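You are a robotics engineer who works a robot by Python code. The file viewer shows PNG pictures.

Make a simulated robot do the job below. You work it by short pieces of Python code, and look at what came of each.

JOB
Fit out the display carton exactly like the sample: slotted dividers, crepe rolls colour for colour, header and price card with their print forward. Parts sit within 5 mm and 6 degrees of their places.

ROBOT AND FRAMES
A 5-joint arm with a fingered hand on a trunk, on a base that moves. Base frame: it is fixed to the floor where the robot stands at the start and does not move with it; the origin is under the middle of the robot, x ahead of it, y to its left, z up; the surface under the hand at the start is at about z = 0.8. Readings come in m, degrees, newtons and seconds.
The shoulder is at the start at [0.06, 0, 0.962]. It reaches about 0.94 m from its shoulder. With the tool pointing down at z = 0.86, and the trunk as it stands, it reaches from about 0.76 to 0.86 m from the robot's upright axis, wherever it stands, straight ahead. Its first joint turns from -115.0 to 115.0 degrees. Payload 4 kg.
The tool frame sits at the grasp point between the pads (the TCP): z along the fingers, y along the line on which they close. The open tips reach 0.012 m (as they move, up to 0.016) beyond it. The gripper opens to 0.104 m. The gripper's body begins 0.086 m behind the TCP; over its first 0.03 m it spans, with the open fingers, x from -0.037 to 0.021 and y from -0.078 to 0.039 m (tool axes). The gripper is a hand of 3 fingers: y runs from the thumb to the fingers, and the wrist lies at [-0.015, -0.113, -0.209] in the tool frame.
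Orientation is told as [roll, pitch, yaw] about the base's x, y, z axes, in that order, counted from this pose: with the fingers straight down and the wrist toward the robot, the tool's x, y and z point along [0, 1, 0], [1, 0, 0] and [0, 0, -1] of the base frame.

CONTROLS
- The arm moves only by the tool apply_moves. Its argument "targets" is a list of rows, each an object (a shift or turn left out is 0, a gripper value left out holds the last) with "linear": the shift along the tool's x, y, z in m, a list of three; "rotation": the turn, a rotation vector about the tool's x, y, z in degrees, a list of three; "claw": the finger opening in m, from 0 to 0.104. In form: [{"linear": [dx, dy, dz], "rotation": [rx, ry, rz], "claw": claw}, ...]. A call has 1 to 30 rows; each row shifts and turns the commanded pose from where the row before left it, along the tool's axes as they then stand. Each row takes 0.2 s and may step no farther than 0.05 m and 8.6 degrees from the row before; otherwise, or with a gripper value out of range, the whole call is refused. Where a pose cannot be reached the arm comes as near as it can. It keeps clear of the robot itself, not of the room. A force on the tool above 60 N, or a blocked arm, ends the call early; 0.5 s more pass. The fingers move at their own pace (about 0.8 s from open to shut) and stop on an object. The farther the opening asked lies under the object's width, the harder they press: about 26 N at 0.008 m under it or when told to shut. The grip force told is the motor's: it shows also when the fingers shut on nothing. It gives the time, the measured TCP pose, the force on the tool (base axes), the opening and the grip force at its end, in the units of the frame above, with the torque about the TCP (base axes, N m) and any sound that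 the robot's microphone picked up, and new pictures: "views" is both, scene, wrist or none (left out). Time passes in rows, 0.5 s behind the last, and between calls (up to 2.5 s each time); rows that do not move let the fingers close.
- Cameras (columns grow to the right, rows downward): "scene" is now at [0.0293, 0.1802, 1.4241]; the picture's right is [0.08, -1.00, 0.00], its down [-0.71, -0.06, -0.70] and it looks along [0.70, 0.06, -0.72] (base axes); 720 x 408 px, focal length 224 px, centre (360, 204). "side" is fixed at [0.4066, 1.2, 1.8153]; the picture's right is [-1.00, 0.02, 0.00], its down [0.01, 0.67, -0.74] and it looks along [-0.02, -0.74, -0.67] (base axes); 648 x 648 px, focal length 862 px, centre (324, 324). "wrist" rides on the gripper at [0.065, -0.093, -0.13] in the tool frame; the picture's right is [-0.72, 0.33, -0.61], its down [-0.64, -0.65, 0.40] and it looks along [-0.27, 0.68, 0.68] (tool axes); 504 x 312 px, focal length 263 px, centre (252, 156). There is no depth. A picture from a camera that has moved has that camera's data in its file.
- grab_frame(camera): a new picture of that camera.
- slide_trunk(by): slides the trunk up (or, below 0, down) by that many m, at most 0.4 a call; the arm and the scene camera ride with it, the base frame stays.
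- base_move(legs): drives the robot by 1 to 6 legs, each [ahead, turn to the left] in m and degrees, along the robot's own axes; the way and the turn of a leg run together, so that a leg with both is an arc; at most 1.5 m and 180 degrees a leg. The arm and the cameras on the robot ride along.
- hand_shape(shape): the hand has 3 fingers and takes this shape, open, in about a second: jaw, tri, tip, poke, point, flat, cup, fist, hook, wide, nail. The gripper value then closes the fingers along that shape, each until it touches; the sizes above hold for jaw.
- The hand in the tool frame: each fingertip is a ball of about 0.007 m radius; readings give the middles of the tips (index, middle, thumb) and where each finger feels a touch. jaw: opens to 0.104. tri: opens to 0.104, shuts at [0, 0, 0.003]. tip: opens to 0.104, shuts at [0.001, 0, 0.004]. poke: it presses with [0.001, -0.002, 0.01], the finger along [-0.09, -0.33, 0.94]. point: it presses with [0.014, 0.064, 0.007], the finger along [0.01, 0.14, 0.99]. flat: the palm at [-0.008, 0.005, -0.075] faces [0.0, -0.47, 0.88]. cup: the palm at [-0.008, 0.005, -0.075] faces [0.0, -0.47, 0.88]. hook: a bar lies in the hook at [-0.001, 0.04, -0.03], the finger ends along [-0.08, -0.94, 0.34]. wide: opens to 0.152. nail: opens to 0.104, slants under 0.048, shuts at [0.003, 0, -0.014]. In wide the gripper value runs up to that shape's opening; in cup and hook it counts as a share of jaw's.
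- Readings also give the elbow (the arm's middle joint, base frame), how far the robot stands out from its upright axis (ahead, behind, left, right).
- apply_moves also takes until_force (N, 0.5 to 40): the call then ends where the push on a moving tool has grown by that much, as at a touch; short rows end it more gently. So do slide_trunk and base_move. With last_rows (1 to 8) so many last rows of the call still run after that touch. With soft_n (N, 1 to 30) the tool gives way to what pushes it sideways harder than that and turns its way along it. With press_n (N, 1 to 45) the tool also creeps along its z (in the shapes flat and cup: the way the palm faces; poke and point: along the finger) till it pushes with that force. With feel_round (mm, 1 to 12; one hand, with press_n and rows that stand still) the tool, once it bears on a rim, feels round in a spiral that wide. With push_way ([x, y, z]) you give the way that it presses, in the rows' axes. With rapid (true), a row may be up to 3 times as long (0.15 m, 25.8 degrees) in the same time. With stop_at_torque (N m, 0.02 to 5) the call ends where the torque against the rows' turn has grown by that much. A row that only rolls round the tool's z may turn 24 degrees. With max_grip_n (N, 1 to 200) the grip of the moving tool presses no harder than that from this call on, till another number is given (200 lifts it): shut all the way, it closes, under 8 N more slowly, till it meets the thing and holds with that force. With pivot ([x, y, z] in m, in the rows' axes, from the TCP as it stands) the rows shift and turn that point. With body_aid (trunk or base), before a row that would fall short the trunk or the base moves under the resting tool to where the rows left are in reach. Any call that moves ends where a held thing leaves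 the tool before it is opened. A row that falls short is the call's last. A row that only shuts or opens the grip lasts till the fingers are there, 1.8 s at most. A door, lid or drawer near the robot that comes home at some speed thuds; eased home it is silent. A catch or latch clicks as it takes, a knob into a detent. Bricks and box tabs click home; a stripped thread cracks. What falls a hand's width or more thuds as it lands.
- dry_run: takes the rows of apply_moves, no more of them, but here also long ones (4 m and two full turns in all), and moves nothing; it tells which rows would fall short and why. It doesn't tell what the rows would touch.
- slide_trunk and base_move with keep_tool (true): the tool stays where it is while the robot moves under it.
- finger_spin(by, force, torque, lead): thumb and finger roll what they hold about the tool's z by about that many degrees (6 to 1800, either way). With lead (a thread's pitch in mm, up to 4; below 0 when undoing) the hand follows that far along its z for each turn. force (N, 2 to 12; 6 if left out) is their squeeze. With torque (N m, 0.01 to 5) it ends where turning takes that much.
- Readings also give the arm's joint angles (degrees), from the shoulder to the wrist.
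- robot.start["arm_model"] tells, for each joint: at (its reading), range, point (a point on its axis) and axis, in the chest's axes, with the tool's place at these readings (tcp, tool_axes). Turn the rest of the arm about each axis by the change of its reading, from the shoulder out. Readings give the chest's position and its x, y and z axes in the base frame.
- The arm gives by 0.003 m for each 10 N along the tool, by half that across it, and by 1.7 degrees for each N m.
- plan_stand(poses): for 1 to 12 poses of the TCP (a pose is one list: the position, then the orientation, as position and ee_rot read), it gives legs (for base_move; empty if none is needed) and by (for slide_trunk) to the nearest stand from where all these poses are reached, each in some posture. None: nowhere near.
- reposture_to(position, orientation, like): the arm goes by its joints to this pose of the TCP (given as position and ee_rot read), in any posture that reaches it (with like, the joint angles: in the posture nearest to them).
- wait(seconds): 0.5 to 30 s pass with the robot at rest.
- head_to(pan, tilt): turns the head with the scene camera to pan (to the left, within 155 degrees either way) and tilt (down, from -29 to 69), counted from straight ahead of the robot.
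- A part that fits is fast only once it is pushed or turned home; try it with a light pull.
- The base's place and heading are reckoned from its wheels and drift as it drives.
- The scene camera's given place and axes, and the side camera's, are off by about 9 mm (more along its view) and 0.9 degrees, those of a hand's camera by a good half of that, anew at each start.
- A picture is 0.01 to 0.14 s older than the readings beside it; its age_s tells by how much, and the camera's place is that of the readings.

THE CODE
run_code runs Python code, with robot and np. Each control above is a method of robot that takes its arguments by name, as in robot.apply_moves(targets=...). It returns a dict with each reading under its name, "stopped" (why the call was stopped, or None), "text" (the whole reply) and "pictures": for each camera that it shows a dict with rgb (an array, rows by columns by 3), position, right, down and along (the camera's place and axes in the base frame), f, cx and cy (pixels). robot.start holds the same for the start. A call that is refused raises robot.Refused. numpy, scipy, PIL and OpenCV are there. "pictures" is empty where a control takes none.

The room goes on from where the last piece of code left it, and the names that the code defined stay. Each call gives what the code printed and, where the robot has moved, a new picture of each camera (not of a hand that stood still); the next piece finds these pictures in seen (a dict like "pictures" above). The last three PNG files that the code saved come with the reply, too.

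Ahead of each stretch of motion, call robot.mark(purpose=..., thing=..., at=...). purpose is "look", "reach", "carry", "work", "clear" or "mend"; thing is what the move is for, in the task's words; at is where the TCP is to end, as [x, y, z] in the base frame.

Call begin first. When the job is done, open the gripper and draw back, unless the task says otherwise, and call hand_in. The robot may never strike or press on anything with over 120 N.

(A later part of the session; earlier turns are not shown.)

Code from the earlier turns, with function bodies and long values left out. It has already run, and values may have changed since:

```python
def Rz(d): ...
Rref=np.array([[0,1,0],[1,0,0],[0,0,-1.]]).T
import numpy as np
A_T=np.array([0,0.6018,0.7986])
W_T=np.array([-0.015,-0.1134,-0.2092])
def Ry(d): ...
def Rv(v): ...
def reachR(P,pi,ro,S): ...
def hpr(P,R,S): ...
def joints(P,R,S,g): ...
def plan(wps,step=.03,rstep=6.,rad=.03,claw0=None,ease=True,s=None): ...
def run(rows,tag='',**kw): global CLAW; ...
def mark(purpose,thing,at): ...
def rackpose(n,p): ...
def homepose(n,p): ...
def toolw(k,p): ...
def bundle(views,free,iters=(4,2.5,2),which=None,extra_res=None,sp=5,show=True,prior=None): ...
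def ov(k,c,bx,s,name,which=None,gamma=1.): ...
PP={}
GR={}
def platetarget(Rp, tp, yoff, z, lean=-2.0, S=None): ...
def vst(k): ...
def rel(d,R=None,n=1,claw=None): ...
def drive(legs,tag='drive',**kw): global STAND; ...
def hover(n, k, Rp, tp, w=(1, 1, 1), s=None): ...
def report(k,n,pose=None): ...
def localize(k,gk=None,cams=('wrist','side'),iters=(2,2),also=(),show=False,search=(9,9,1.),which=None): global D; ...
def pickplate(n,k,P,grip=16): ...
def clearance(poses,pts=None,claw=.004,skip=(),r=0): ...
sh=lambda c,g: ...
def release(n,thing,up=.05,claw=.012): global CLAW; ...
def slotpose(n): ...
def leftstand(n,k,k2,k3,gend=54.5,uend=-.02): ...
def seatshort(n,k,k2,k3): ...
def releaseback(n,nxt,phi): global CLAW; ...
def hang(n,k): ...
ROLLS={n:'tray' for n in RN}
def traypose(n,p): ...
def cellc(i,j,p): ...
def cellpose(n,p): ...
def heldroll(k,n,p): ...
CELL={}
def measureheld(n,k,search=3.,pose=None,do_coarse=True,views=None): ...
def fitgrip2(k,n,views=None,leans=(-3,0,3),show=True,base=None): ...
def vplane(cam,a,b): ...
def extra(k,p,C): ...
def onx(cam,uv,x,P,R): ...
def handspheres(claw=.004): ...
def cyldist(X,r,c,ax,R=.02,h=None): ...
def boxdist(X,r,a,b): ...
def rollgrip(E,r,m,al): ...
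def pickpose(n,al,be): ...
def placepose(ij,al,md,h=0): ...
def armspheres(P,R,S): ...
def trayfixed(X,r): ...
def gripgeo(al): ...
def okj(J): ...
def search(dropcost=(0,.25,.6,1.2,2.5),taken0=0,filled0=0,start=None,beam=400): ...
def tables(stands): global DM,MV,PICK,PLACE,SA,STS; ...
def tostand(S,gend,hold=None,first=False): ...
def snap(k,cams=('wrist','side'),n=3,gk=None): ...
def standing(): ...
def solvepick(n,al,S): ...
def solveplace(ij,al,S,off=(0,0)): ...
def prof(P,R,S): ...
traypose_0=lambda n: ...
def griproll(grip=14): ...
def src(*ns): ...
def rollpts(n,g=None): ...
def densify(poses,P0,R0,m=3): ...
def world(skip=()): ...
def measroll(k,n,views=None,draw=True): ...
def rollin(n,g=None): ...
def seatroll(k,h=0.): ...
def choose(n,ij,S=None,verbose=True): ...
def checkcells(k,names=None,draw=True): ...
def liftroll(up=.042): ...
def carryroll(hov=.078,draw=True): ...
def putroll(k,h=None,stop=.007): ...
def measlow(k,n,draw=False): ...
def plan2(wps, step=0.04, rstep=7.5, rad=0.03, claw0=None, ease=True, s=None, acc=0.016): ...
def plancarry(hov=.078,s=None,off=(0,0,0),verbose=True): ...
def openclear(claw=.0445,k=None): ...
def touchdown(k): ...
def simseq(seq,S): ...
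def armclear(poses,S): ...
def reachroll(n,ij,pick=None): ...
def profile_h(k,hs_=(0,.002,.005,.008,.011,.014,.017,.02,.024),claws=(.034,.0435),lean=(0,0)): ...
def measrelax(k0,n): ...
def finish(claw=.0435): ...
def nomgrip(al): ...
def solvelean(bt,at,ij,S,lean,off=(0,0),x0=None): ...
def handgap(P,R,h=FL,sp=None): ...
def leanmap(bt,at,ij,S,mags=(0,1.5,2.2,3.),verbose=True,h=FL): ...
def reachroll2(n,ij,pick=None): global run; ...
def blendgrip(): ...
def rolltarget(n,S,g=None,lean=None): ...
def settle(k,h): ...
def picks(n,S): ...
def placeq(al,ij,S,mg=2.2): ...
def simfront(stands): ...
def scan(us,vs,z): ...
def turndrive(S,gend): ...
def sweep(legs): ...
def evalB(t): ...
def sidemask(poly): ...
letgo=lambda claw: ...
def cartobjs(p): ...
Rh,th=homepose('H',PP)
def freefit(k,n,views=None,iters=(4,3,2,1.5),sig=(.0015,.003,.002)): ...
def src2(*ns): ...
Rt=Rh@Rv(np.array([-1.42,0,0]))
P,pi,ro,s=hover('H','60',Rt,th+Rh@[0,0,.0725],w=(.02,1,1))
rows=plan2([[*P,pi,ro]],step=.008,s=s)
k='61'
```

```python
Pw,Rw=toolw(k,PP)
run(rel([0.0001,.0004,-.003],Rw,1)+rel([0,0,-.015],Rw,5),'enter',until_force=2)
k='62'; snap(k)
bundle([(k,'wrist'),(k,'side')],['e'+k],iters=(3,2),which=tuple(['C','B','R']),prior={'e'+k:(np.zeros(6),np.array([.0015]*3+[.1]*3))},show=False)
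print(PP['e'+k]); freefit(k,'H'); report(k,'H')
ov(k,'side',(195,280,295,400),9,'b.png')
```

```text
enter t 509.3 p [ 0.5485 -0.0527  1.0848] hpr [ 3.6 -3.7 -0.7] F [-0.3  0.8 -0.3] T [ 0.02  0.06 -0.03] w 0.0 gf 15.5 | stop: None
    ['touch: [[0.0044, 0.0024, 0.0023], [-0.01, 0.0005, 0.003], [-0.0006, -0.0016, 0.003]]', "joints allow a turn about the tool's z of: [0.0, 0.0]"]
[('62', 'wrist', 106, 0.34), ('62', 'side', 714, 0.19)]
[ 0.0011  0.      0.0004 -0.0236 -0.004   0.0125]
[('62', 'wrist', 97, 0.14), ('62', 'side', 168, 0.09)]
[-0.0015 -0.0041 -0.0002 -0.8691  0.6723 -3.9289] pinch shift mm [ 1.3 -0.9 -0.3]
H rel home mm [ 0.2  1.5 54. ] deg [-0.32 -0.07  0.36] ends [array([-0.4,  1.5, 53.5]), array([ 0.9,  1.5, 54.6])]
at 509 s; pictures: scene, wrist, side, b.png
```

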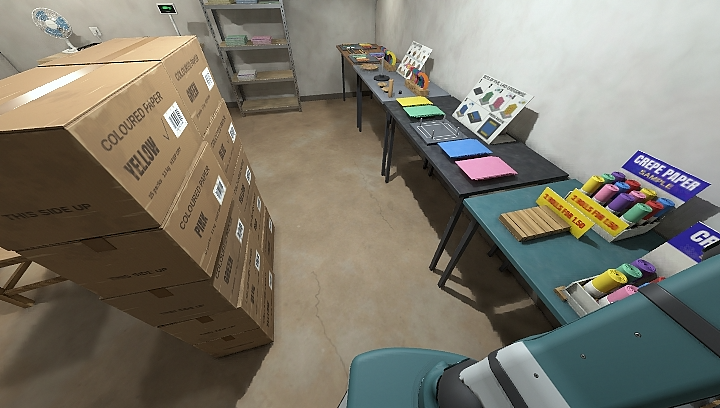

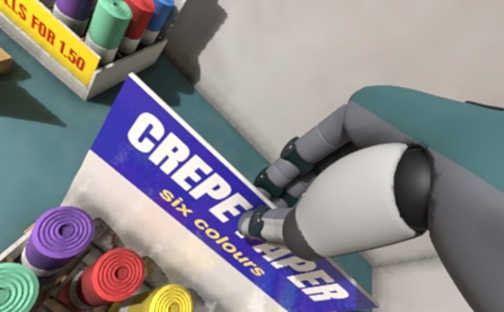

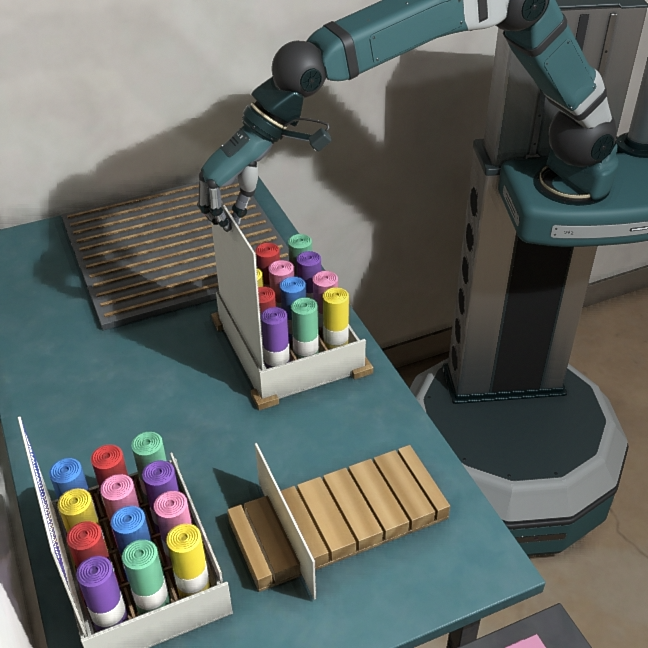

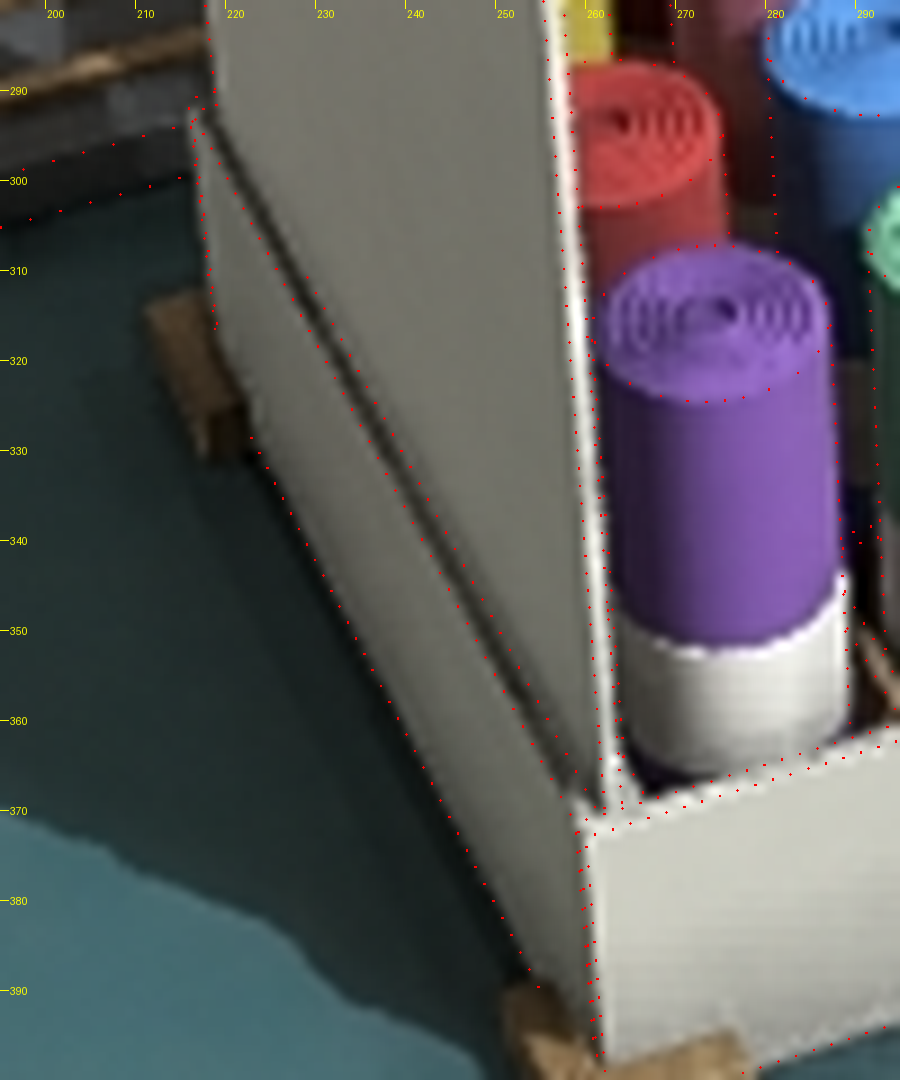

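```python
Pw,Rw=toolw(k,PP)
run(rel([0,-.0024,-.045],Rw,9)+rel([0,0,-.013],Rw,5),'seat',until_force=4)
k='63'; snap(k)
bundle([(k,'wrist'),(k,'side')],['e'+k],iters=(3,2),which=tuple(['C','B','R']),prior={'e'+k:(np.zeros(6),np.array([.0015]*3+[.1]*3))},show=False)
print(PP['e'+k]); freefit(k,'H'); report(k,'H')
ov(k,'side',(180,200,380,420),4,'b.png')
```

```text
seat t 512.9 p [ 0.5478 -0.0542  1.0306] hpr [ 3.4 -3.4 -0.8] F [0.3 0.1 1.6] T [0.02 0.04 0.01] w 0.0 gf 16.0 | stop: stopped in row 14: the force on the tool changed by as much as was asked; the commanded pose now lies on the row's line, as far along as the tool got
    ['touch: [[0.0047, 0.0022, 0.0029], [-0.01, 0.0007, 0.0039], [-0.0009, -0.002, 0.0031]]', "joints allow a turn about the tool's z of: [0.0, 0.0]", "stopped in row 14: the force on the tool changed by as much as was asked; the commanded pose now lies on the row's line, as far along as the tool got"]
[('63', 'wrist', 130, 0.21), ('63', 'side', 725, 0.19)]
[ 0.0013 -0.0002  0.0007 -0.064  -0.0173 -0.0355]
[('63', 'wrist', 81, 0.14), ('63', 'side', 130, 0.07)]
[-0.0007 -0.0025  0.0002 -0.4715  0.3851 -3.93  ] pinch shift mm [ 0.9 -0.8  0.1]
H rel home mm [0.3 1.2 0.6] deg [ 0.06 -0.21  0.28] ends [array([-0.2,  1.2,  0.7]), array([0.8, 1.2, 0.5])]
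at 513 s; pictures: scene, wrist, side, b.png
```

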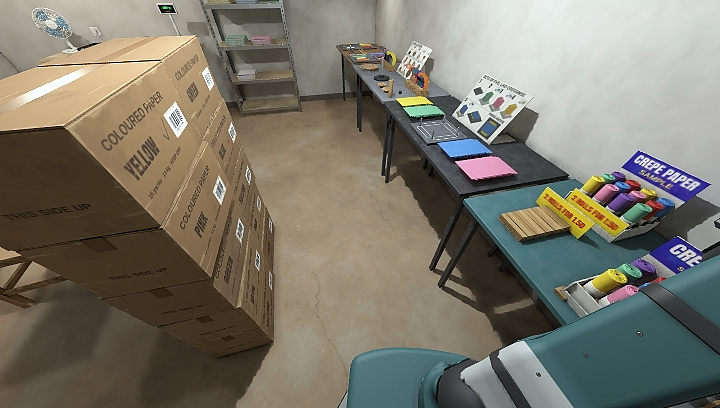

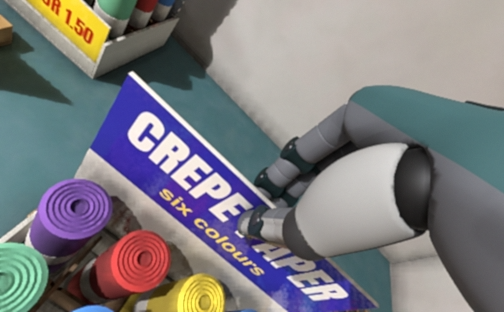

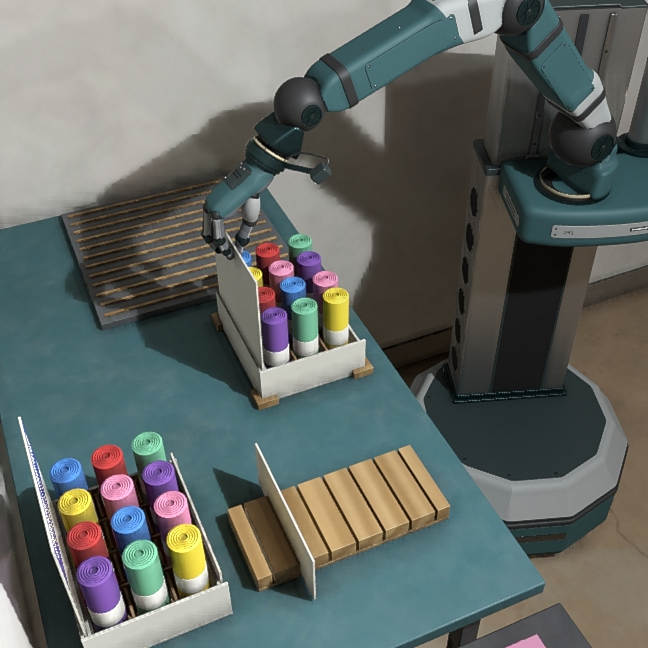

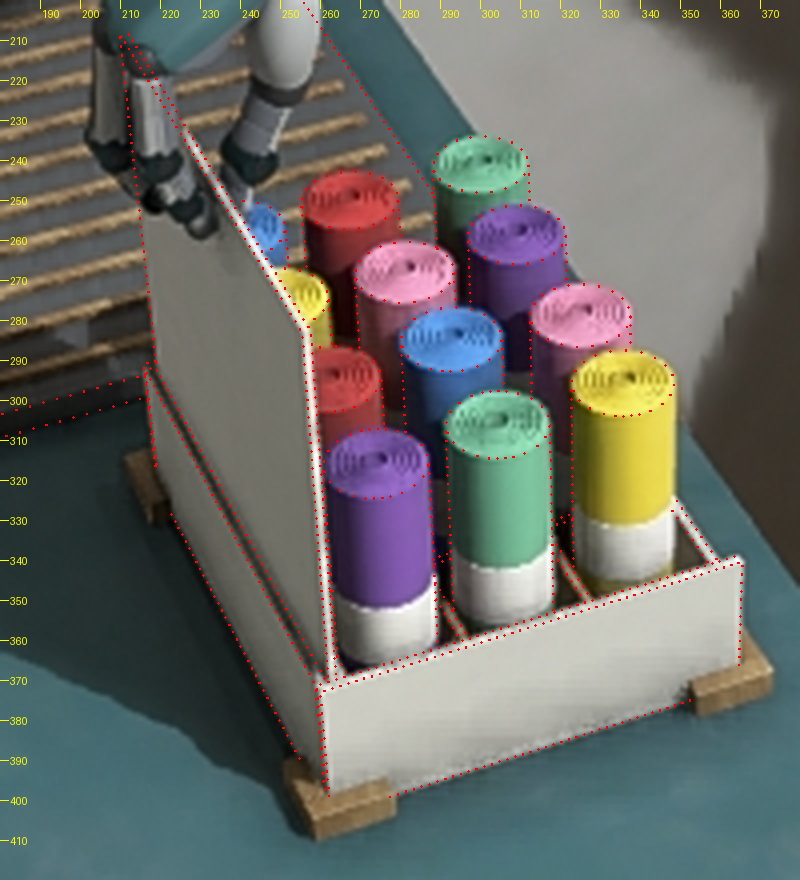

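```python
release('H','header',up=.045,claw=.02)
k='64'; snap(k)
PP['hH'][:]=[.0003,.0012,.0004,0,-.2,.25]
bundle([(k,'wrist'),(k,'side')],['e'+k,'hH'],iters=(3,2,2),which=tuple(['C','B','R','H']),prior={'e'+k:(np.zeros(6),np.array([.0015]*3+[.1]*3))},show=False)
print(PP['e'+k],PP['hH'])
ov(k,'side',(180,190,380,420),4,'b.png')
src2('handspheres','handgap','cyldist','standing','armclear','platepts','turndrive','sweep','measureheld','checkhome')
```

```text
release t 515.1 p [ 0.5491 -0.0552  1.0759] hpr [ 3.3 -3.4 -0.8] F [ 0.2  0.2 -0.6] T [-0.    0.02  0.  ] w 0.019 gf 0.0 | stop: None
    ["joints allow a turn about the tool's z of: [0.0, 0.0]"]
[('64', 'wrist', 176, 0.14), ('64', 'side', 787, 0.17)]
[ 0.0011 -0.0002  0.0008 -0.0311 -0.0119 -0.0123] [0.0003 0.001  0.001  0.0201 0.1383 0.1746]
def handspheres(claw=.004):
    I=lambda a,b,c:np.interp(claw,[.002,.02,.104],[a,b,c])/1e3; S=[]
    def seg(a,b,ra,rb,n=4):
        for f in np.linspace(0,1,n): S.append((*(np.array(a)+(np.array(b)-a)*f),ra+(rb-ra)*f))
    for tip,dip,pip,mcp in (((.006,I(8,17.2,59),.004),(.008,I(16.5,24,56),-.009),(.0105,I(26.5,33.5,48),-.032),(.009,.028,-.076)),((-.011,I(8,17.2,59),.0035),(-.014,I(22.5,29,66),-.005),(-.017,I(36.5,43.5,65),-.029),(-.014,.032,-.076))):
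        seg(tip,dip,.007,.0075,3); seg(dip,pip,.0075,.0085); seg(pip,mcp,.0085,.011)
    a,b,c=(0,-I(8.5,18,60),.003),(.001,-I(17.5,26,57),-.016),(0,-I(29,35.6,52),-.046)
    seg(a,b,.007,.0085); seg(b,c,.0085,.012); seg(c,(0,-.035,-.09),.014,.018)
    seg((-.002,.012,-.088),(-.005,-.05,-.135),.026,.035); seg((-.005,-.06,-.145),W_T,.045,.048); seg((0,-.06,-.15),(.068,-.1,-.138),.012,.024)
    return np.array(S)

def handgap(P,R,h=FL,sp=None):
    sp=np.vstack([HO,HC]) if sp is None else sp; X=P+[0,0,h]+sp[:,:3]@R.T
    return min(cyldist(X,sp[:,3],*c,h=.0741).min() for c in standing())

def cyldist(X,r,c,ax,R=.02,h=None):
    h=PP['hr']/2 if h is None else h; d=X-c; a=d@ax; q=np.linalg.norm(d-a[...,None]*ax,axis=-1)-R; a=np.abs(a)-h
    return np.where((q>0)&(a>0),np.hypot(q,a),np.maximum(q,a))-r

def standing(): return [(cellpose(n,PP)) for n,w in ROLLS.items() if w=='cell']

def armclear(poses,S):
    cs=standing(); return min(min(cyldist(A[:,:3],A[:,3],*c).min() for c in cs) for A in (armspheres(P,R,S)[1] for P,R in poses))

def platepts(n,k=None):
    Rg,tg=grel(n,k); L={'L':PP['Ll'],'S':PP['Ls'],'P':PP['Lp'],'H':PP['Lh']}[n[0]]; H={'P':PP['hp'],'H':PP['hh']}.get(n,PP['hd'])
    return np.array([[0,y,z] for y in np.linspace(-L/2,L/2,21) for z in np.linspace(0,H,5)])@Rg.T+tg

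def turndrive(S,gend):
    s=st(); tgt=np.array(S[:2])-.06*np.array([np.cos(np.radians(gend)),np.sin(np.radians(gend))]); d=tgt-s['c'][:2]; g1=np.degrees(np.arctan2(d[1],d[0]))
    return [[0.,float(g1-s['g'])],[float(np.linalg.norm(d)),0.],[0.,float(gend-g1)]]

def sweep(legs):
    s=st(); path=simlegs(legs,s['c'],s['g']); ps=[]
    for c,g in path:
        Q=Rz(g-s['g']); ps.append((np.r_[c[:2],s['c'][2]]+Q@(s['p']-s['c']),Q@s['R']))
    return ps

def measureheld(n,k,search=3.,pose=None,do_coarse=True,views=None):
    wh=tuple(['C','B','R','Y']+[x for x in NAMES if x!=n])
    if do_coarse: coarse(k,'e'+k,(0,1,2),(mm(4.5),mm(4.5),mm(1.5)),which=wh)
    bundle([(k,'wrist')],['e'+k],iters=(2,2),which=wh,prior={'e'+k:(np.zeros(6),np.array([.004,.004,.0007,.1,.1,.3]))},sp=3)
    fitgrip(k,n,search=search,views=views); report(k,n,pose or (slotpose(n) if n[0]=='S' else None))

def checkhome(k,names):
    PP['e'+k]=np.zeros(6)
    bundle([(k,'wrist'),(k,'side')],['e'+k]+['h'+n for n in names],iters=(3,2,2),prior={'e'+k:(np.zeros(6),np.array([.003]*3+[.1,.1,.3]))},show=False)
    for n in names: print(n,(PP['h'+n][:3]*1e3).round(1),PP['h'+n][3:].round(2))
at 515 s; pictures: scene, wrist, side, b.png
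```

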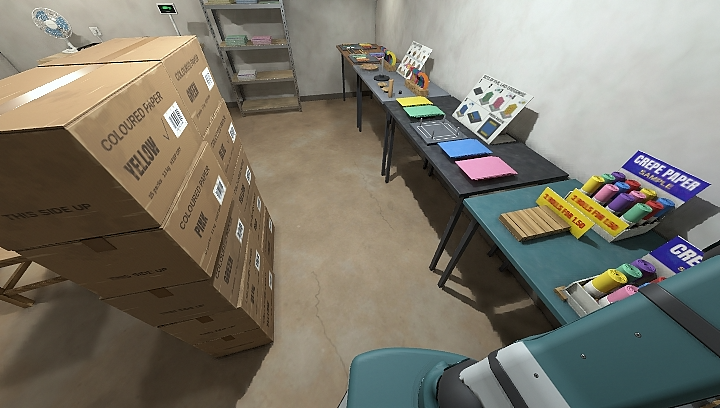

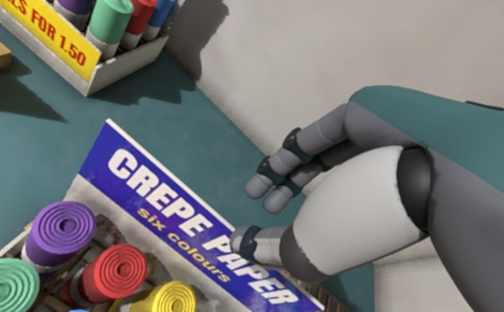

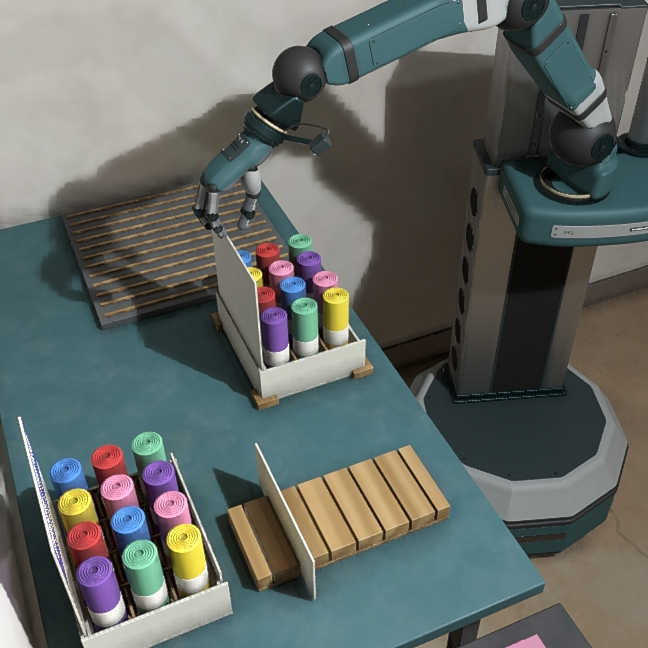

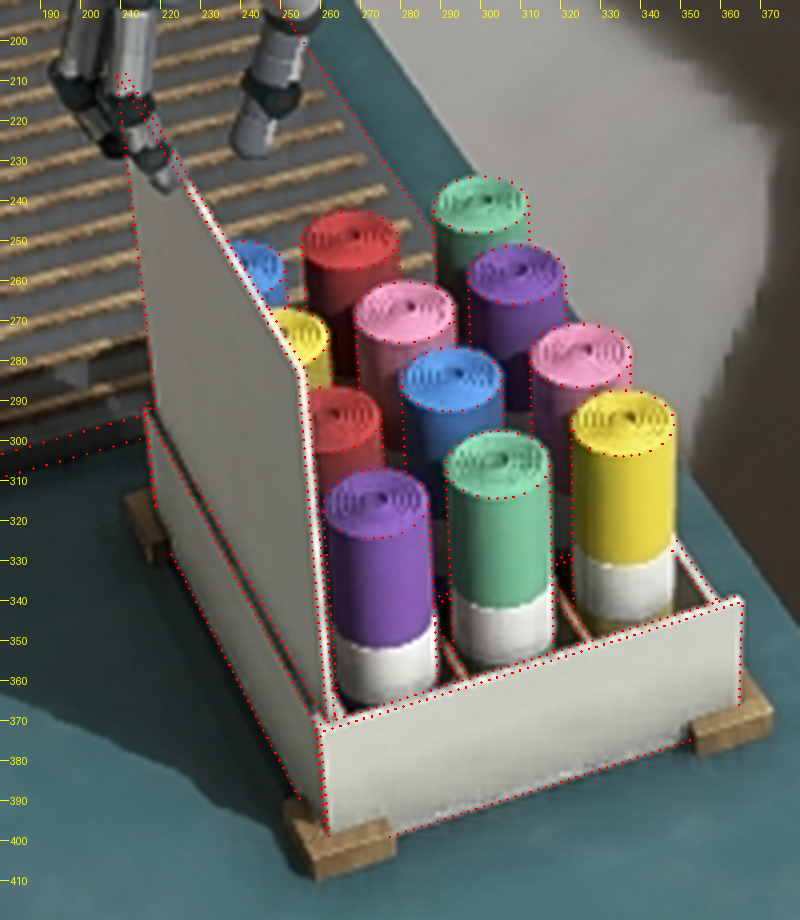

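```python
from scipy.optimize import brentq
s=vst('64'); print(s['S'],s['g'],s['c'])
Rp,tp=rackpose('P',PP); print(Rp,tp, PP['hp'])
dirn=np.array([np.cos(np.radians(s['g'])),np.sin(np.radians(s['g'])),0])
for L in (.40,.42,.43,.44,.45,.46):
    S=s['S']+L*dirn
    P,pi,ro,e=platetarget(Rp,tp,0.0,PP['hp']-.011,lean=-3.,S=S)
    print(L,S,P,round(pi,1),round(ro,1),e.round(2),joints(P,reachR(P,pi,ro,S),S,s['g']).round(0))
print(W_T,A_T,Rref)
print(GR['H'])
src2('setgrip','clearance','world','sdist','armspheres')
```

```text
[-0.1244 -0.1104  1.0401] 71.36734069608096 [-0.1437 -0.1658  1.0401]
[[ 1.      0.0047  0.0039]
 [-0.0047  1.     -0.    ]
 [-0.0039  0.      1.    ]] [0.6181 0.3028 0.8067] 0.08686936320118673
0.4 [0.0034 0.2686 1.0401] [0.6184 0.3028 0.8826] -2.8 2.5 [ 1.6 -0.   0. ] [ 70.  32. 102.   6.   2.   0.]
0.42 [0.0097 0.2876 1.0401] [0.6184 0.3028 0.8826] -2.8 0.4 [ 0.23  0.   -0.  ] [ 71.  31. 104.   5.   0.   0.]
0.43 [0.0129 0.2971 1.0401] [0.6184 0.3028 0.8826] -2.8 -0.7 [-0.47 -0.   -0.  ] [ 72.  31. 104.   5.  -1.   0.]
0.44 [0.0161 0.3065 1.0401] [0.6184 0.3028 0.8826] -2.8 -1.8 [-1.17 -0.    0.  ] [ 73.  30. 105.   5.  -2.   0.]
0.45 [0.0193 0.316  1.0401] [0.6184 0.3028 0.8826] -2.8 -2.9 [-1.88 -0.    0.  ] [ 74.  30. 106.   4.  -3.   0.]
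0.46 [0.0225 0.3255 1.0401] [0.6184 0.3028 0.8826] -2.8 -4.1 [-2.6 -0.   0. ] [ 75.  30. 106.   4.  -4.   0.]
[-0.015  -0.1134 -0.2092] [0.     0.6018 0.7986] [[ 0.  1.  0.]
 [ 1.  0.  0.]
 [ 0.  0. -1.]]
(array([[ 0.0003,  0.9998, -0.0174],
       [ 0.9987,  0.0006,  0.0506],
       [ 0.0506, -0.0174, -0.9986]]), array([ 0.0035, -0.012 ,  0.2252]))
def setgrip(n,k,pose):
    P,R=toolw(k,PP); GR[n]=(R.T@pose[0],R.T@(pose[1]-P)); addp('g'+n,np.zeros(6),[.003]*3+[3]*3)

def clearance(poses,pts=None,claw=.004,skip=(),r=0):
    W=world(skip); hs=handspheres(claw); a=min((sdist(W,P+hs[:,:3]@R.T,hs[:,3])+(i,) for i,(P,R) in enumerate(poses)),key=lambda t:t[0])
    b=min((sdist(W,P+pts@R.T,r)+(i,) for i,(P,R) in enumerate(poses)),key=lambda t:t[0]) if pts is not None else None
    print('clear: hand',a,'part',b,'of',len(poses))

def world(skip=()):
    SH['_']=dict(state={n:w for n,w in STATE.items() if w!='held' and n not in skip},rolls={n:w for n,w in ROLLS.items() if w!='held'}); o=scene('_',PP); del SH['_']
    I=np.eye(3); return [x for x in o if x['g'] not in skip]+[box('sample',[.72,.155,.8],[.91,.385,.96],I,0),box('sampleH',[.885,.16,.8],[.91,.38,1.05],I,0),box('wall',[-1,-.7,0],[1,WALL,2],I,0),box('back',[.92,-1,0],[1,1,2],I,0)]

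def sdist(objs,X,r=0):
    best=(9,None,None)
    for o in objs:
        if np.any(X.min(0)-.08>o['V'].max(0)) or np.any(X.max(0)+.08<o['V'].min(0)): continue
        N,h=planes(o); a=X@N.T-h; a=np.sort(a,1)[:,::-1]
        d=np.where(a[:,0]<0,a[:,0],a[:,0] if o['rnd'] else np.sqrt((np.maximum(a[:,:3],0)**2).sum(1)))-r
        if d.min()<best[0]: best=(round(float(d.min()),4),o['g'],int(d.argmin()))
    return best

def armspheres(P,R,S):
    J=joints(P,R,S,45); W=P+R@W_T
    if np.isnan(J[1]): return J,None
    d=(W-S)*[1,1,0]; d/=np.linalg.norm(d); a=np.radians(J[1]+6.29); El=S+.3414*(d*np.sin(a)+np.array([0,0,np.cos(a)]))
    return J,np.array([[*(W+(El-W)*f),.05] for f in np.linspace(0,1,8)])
at 515 s; pictures: none, as the robot has not moved
```

```python
Rc,tc=homepose('P',PP); print(Rc,tc)
for n in ROLLS:
    if CELL[n][0]==0: print(n,CELL[n],cellpose(n,PP))
hs=handspheres(.004)
def gaps(P,R,hs=hs):
    X=P+hs[:,:3]@R.T
    return np.array([cyldist(X,hs[:,3],*c,h=.0741) for c in standing()]).min(0)
for tc_lean in (0,-2.5):
  print('card lean',tc_lean)
  for th_ in (20,25,29,33):
    out=[]
    for yo in np.arange(-.006,.0261,.004):
        Rcard=Rc@Ry(tc_lean); R=Rc@Rz(4.4)@Ry(-th_)@Rref
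        pin=tc+Rcard@[0,yo,PP['hp']-.014]; P=pin-R@[0,0,.003]
        g=gaps(P,R); out.append('%5.1f(%d)'%(g.min()*1e3,g.argmin()))
    print(th_,' '.join(out))
print(np.arange(-.006,.0261,.004))
```

```text
[[ 1.      0.0038  0.    ]
 [-0.0038  1.      0.    ]
 [ 0.      0.      1.    ]] [ 0.3823 -0.0559  0.8042]
RF0 (0, 1) (array([ 0.4125, -0.0252,  0.8783]), array([ 0.,  0., -1.]))
RF1 (0, 2) (array([ 0.4149, -0.0839,  0.8783]), array([ 0.,  0., -1.]))
RF2 (0, 0) (array([0.4144, 0.0198, 0.8783]), array([ 0.,  0., -1.]))
RN4 (0, 3) (array([ 0.4097, -0.1346,  0.8783]), array([ 0.,  0., -1.]))
card lean 0
20 -18.6(17) -15.5(17) -12.1(17)  -8.4(17)  -8.9(6) -10.5(6) -11.2(6) -11.1(6) -10.0(6)
25 -15.6(17) -13.2(17) -10.3(17)  -7.0(17)  -5.5(6)  -6.8(6)  -7.5(6)  -7.5(4)  -7.1(2)
29 -12.9(17) -10.9(17)  -8.4(17)  -5.4(17)  -3.0(2)  -4.7(2)  -5.8(2)  -6.2(2)  -5.9(13)
33 -10.0(17)  -8.3(17)  -6.1(17)  -3.4(17)  -1.7(2)  -3.4(2)  -4.4(2)  -4.8(2)  -5.1(13)
card lean -2.5
20 -16.0(17) -13.5(17) -10.4(17)  -7.0(17)  -6.1(6)  -7.4(6)  -8.1(6)  -7.9(6)  -7.1(17)
25 -12.8(17) -10.8(17)  -8.2(17)  -5.2(17)  -2.5(6)  -3.7(6)  -4.3(6)  -4.3(4)  -5.1(17)
29  -9.9(17)  -8.3(17)  -6.0(17)  -3.3(17)  -0.3(17)  -1.7(2)  -2.6(2)  -3.0(2)  -3.9(13)
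33  -6.9(17)  -5.5(17)  -3.5(17)  -1.1(17)   1.1(2)  -0.4(2)  -1.3(2)  -1.6(2)  -3.0(13)
[-0.006 -0.002  0.002  0.006  0.01   0.014  0.018  0.022  0.026]
at 515 s; pictures: none, as the robot has not moved
```

```python
legs=[[.434,0.]]
clearance(sweep(legs),claw=.02)
Pp=tp+Rp@[0,.010,PP['hp']-.011]
mark('reach','price card',Pp)
drive(legs)
k='65'; snap(k); localize(k)
s=vst(k); print(s['S'],s['g'],s['p'])
print(platetarget(Rp,tp,0.010,PP['hp']-.011,lean=-3.,S=s['S']))
ov(k,'wrist',(0,0,504,312),2,'a.png')
```

```text
clear: hand (0.0213, 'H', 22, 1) part None of 11
drive t 517.6 p [0.69   0.3641 1.0753] hpr [ 3.6 -3.4 -0.7] F [-0.1  1.  -0.4] T [-0.05  0.04 -0.04] w 0.019 gf 0.1 | stop: None
   base [-0.0023  0.2511  1.0395] 71.41
coarse e65 [ 0.0008 -0.0053 -0.25  ] best 206 next 204 median 101
[('65', 'wrist', 26, 0.19), ('65', 'side', 606, 0.16)]
D [ 0.0109  0.0016 -1.209 ] e [-0. -0. -0.] 
[0.0173 0.309  1.0394] 70.95102070055107 [0.6904 0.3589 1.0755]
(array([0.6184, 0.3128, 0.8826]), np.float64(-2.783006872371832), np.float64(-0.9609498455574086), array([-0.6149, -0.    ,  0.    ]))
at 518 s; pictures: scene, wrist, side, a.png
```

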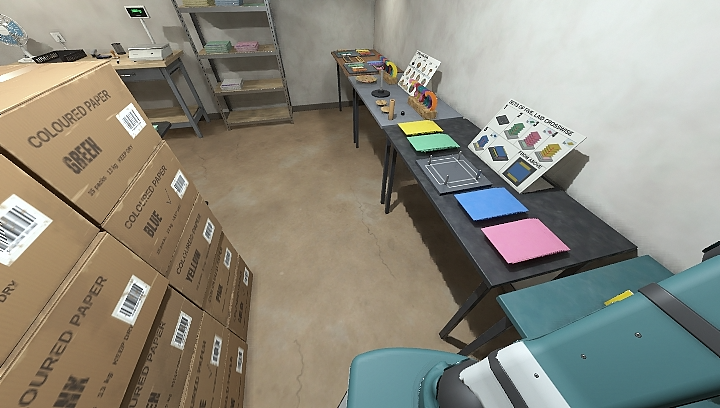

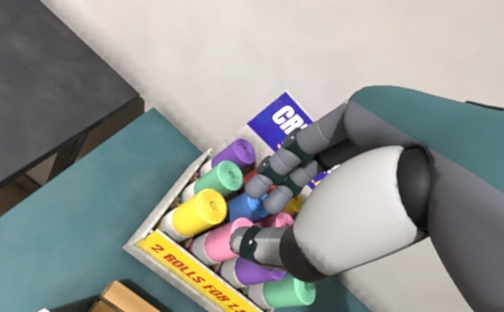

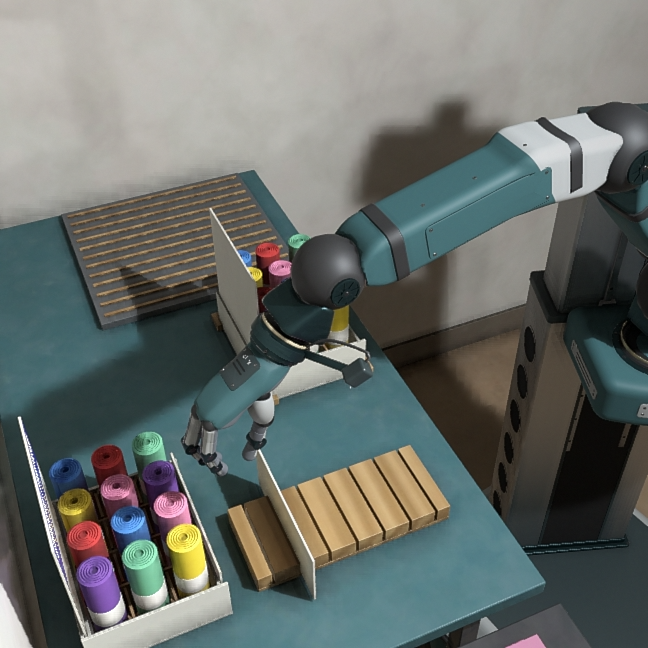

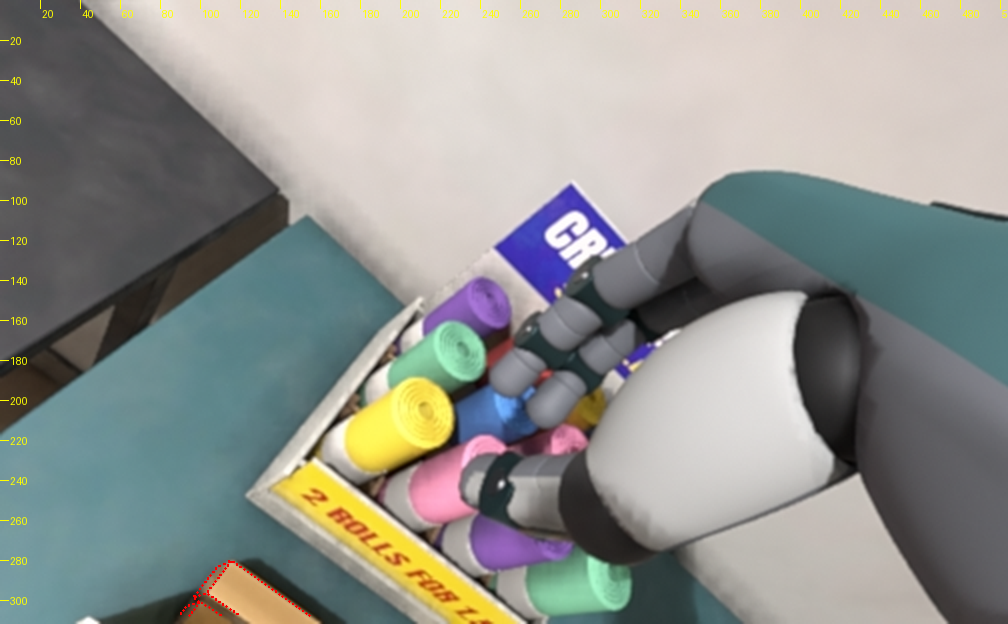

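```python
P,pi,ro,e=platetarget(Rp,tp,0.010,PP['hp']-.011,lean=-3.,S=s['S'])
rows=plan2([[P[0],P[1],.985,pi,ro,.02],[P[0],P[1],P[2]+.034,pi,ro,.02]],step=.035,rad=.05,s=s); print(len(rows),plan.bad)
clearance(plan.poses,claw=.02)
run(rows,'hover card')
k='66'; snap(k); localize(k,search=(6,6,.75))
s=vst(k); print(s['S'],s['g'],s['p'])
print(platetarget(Rp,tp,0.010,PP['hp']-.011,lean=-3.,S=s['S']),hpr(s['p'],s['R'],s['S']))
ov(k,'wrist',(0,0,504,312),3,'a.png')
```

```text
8 False
clear: hand (0.0181, 'P', 22, 7) part None of 8
hover card t 519.6 p [0.6181 0.3115 0.9159] hpr [-1.  -2.9 -0.7] F [-0.2  0.3 -0.8] T [0.   0.   0.01] w 0.019 gf 0.1 | stop: None
    ["joints allow a turn about the tool's z of: [0.0, 0.0]"]
coarse e66 [0.     0.0008 0.5   ] best 1728 next 1634 median 801
[('66', 'wrist', 214, 0.15), ('66', 'side', 831, 0.17)]
D [ 0.0128 -0.002  -0.8314] e [ 0.  -0.  -0.4] 
[0.0155 0.3042 1.0403] 71.32860470544567 [0.6183 0.3115 0.9154]
(array([0.6184, 0.3128, 0.8826]), np.float64(-2.7797495269268655), np.float64(-0.4023412139568395), array([-0.2574, -0.    , -0.    ])) (np.float64(-0.676895143967195), np.float64(-2.838001221441423), np.float64(-0.802918200905833))
at 520 s; pictures: scene, wrist, side, a.png
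```

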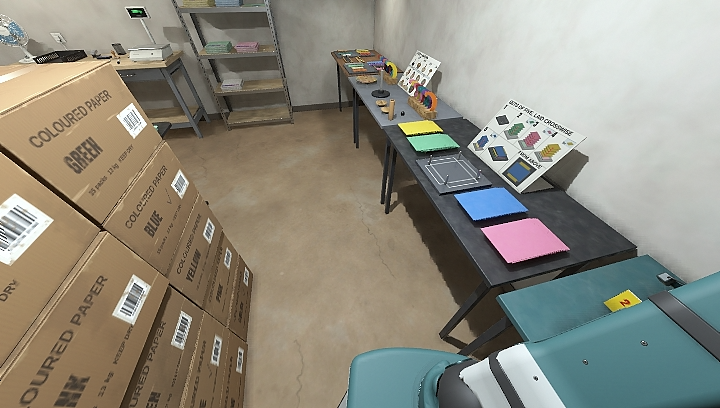

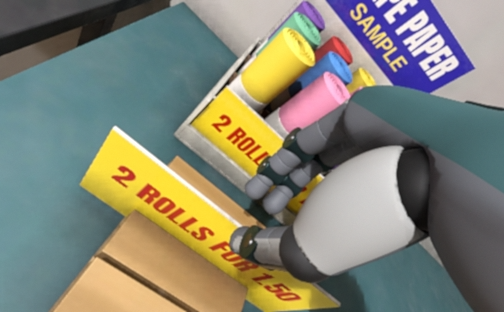

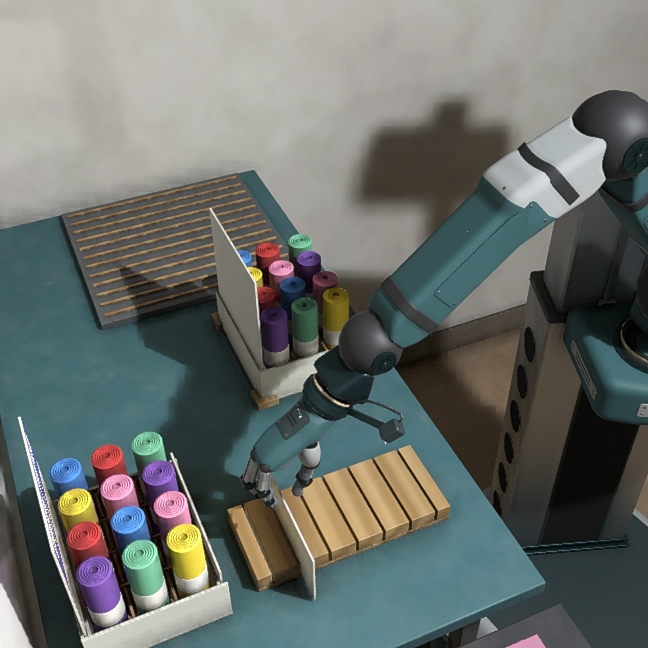

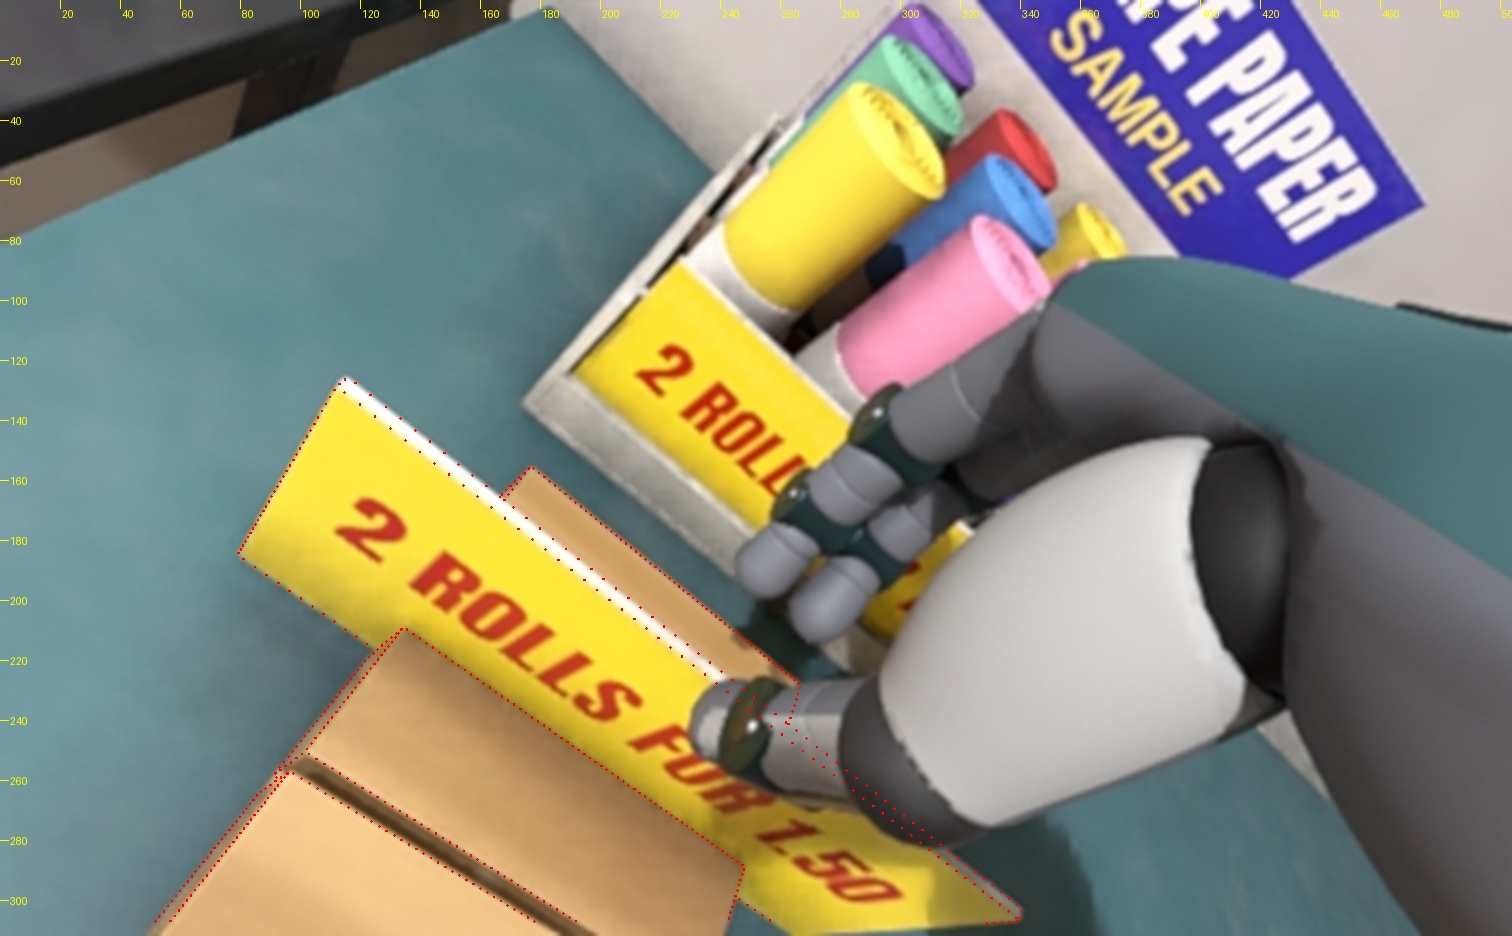

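```python
P,pi,ro,e=platetarget(Rp,tp,0.010,PP['hp']-.011,lean=-3.,S=s['S'])
pickplate('P',k,P,grip=13)
CLAW=0.
mark('carry','price card',tc+[0,.01,PP['hp']-.011])
Pw,Rw=toolw('66a',PP)
run(rel([0,0,.008],Rw,1)+rel([0,0,.028],Rw,2)+rel([0,0,.048],Rw,2)+rel([0,0,.012],Rw,1),'lift')
k='67'; hang('P',k); print(PP['gP'])
ov(k,'wrist',(0,0,504,312),3,'a.png')
```

```text
down t 521.3 p [0.618  0.3124 0.885 ] hpr [-0.5 -2.8 -0.7] F [ 0.2 -0.4 -0.7] T [0.02 0.   0.03] w 0.019 gf 0.0 | stop: None
    ["joints allow a turn about the tool's z of: [0.0, 0.0]"]
[('66a', 'wrist', 173, 0.15)]
off target [-0.5 -0.9  0.2]
shut t 522.4 p [0.6181 0.3124 0.8855] hpr [-0.5 -2.9 -0.7] F [-0.  -0.3  0.3] T [-0.02  0.02 -0.01] w 0.0 gf 13.2 | stop: None
    ['mean force: [-0.13, 0.02, 0.24]', 'touch: [[0.006, 0.0013, 0.0044], [-0.0104, 0.0003, 0.0039], [0.0001, -0.002, 0.0021]]', "joints allow a turn about the tool's z of: [0.0, 0.0]"]
[[0.0069, 0.0047, 0.0042], [-0.011, 0.0058, 0.0038], [0.0002, -0.008, 0.0028]]
lift t 524.1 p [0.6179 0.3131 0.982 ] hpr [-0.4 -2.9 -0.6] F [-0.4 -0.1 -0.3] T [-0.02  0.01  0.02] w 0.0 gf 13.2 | stop: None
    ['touch: [[0.0048, 0.0006, 0.004], [-0.0115, 0.0018, 0.0037], [0.0003, -0.0014, 0.0024]]', "joints allow a turn about the tool's z of: [0.0, 0.0]"]
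[('67', 'wrist', 138, 0.17)]
coarse _r [ 0.9  1.5 -0.5] best 1361 next 1102 median 596
gP [-0.0022  0.0012  0.      1.0193  1.3213 -0.5468] +- [0.0001 0.0001 0.0002 0.1426 0.0894 0.0884]
[('67', 'wrist', 132, 0.1), ('67', 'side', 83, 0.09)]
pinch shift mm [-0.4 -0.1  0.2]
[-0.0022  0.0012  0.      1.0193  1.3213 -0.5468]
at 524 s; pictures: scene, wrist, side, a.png
```

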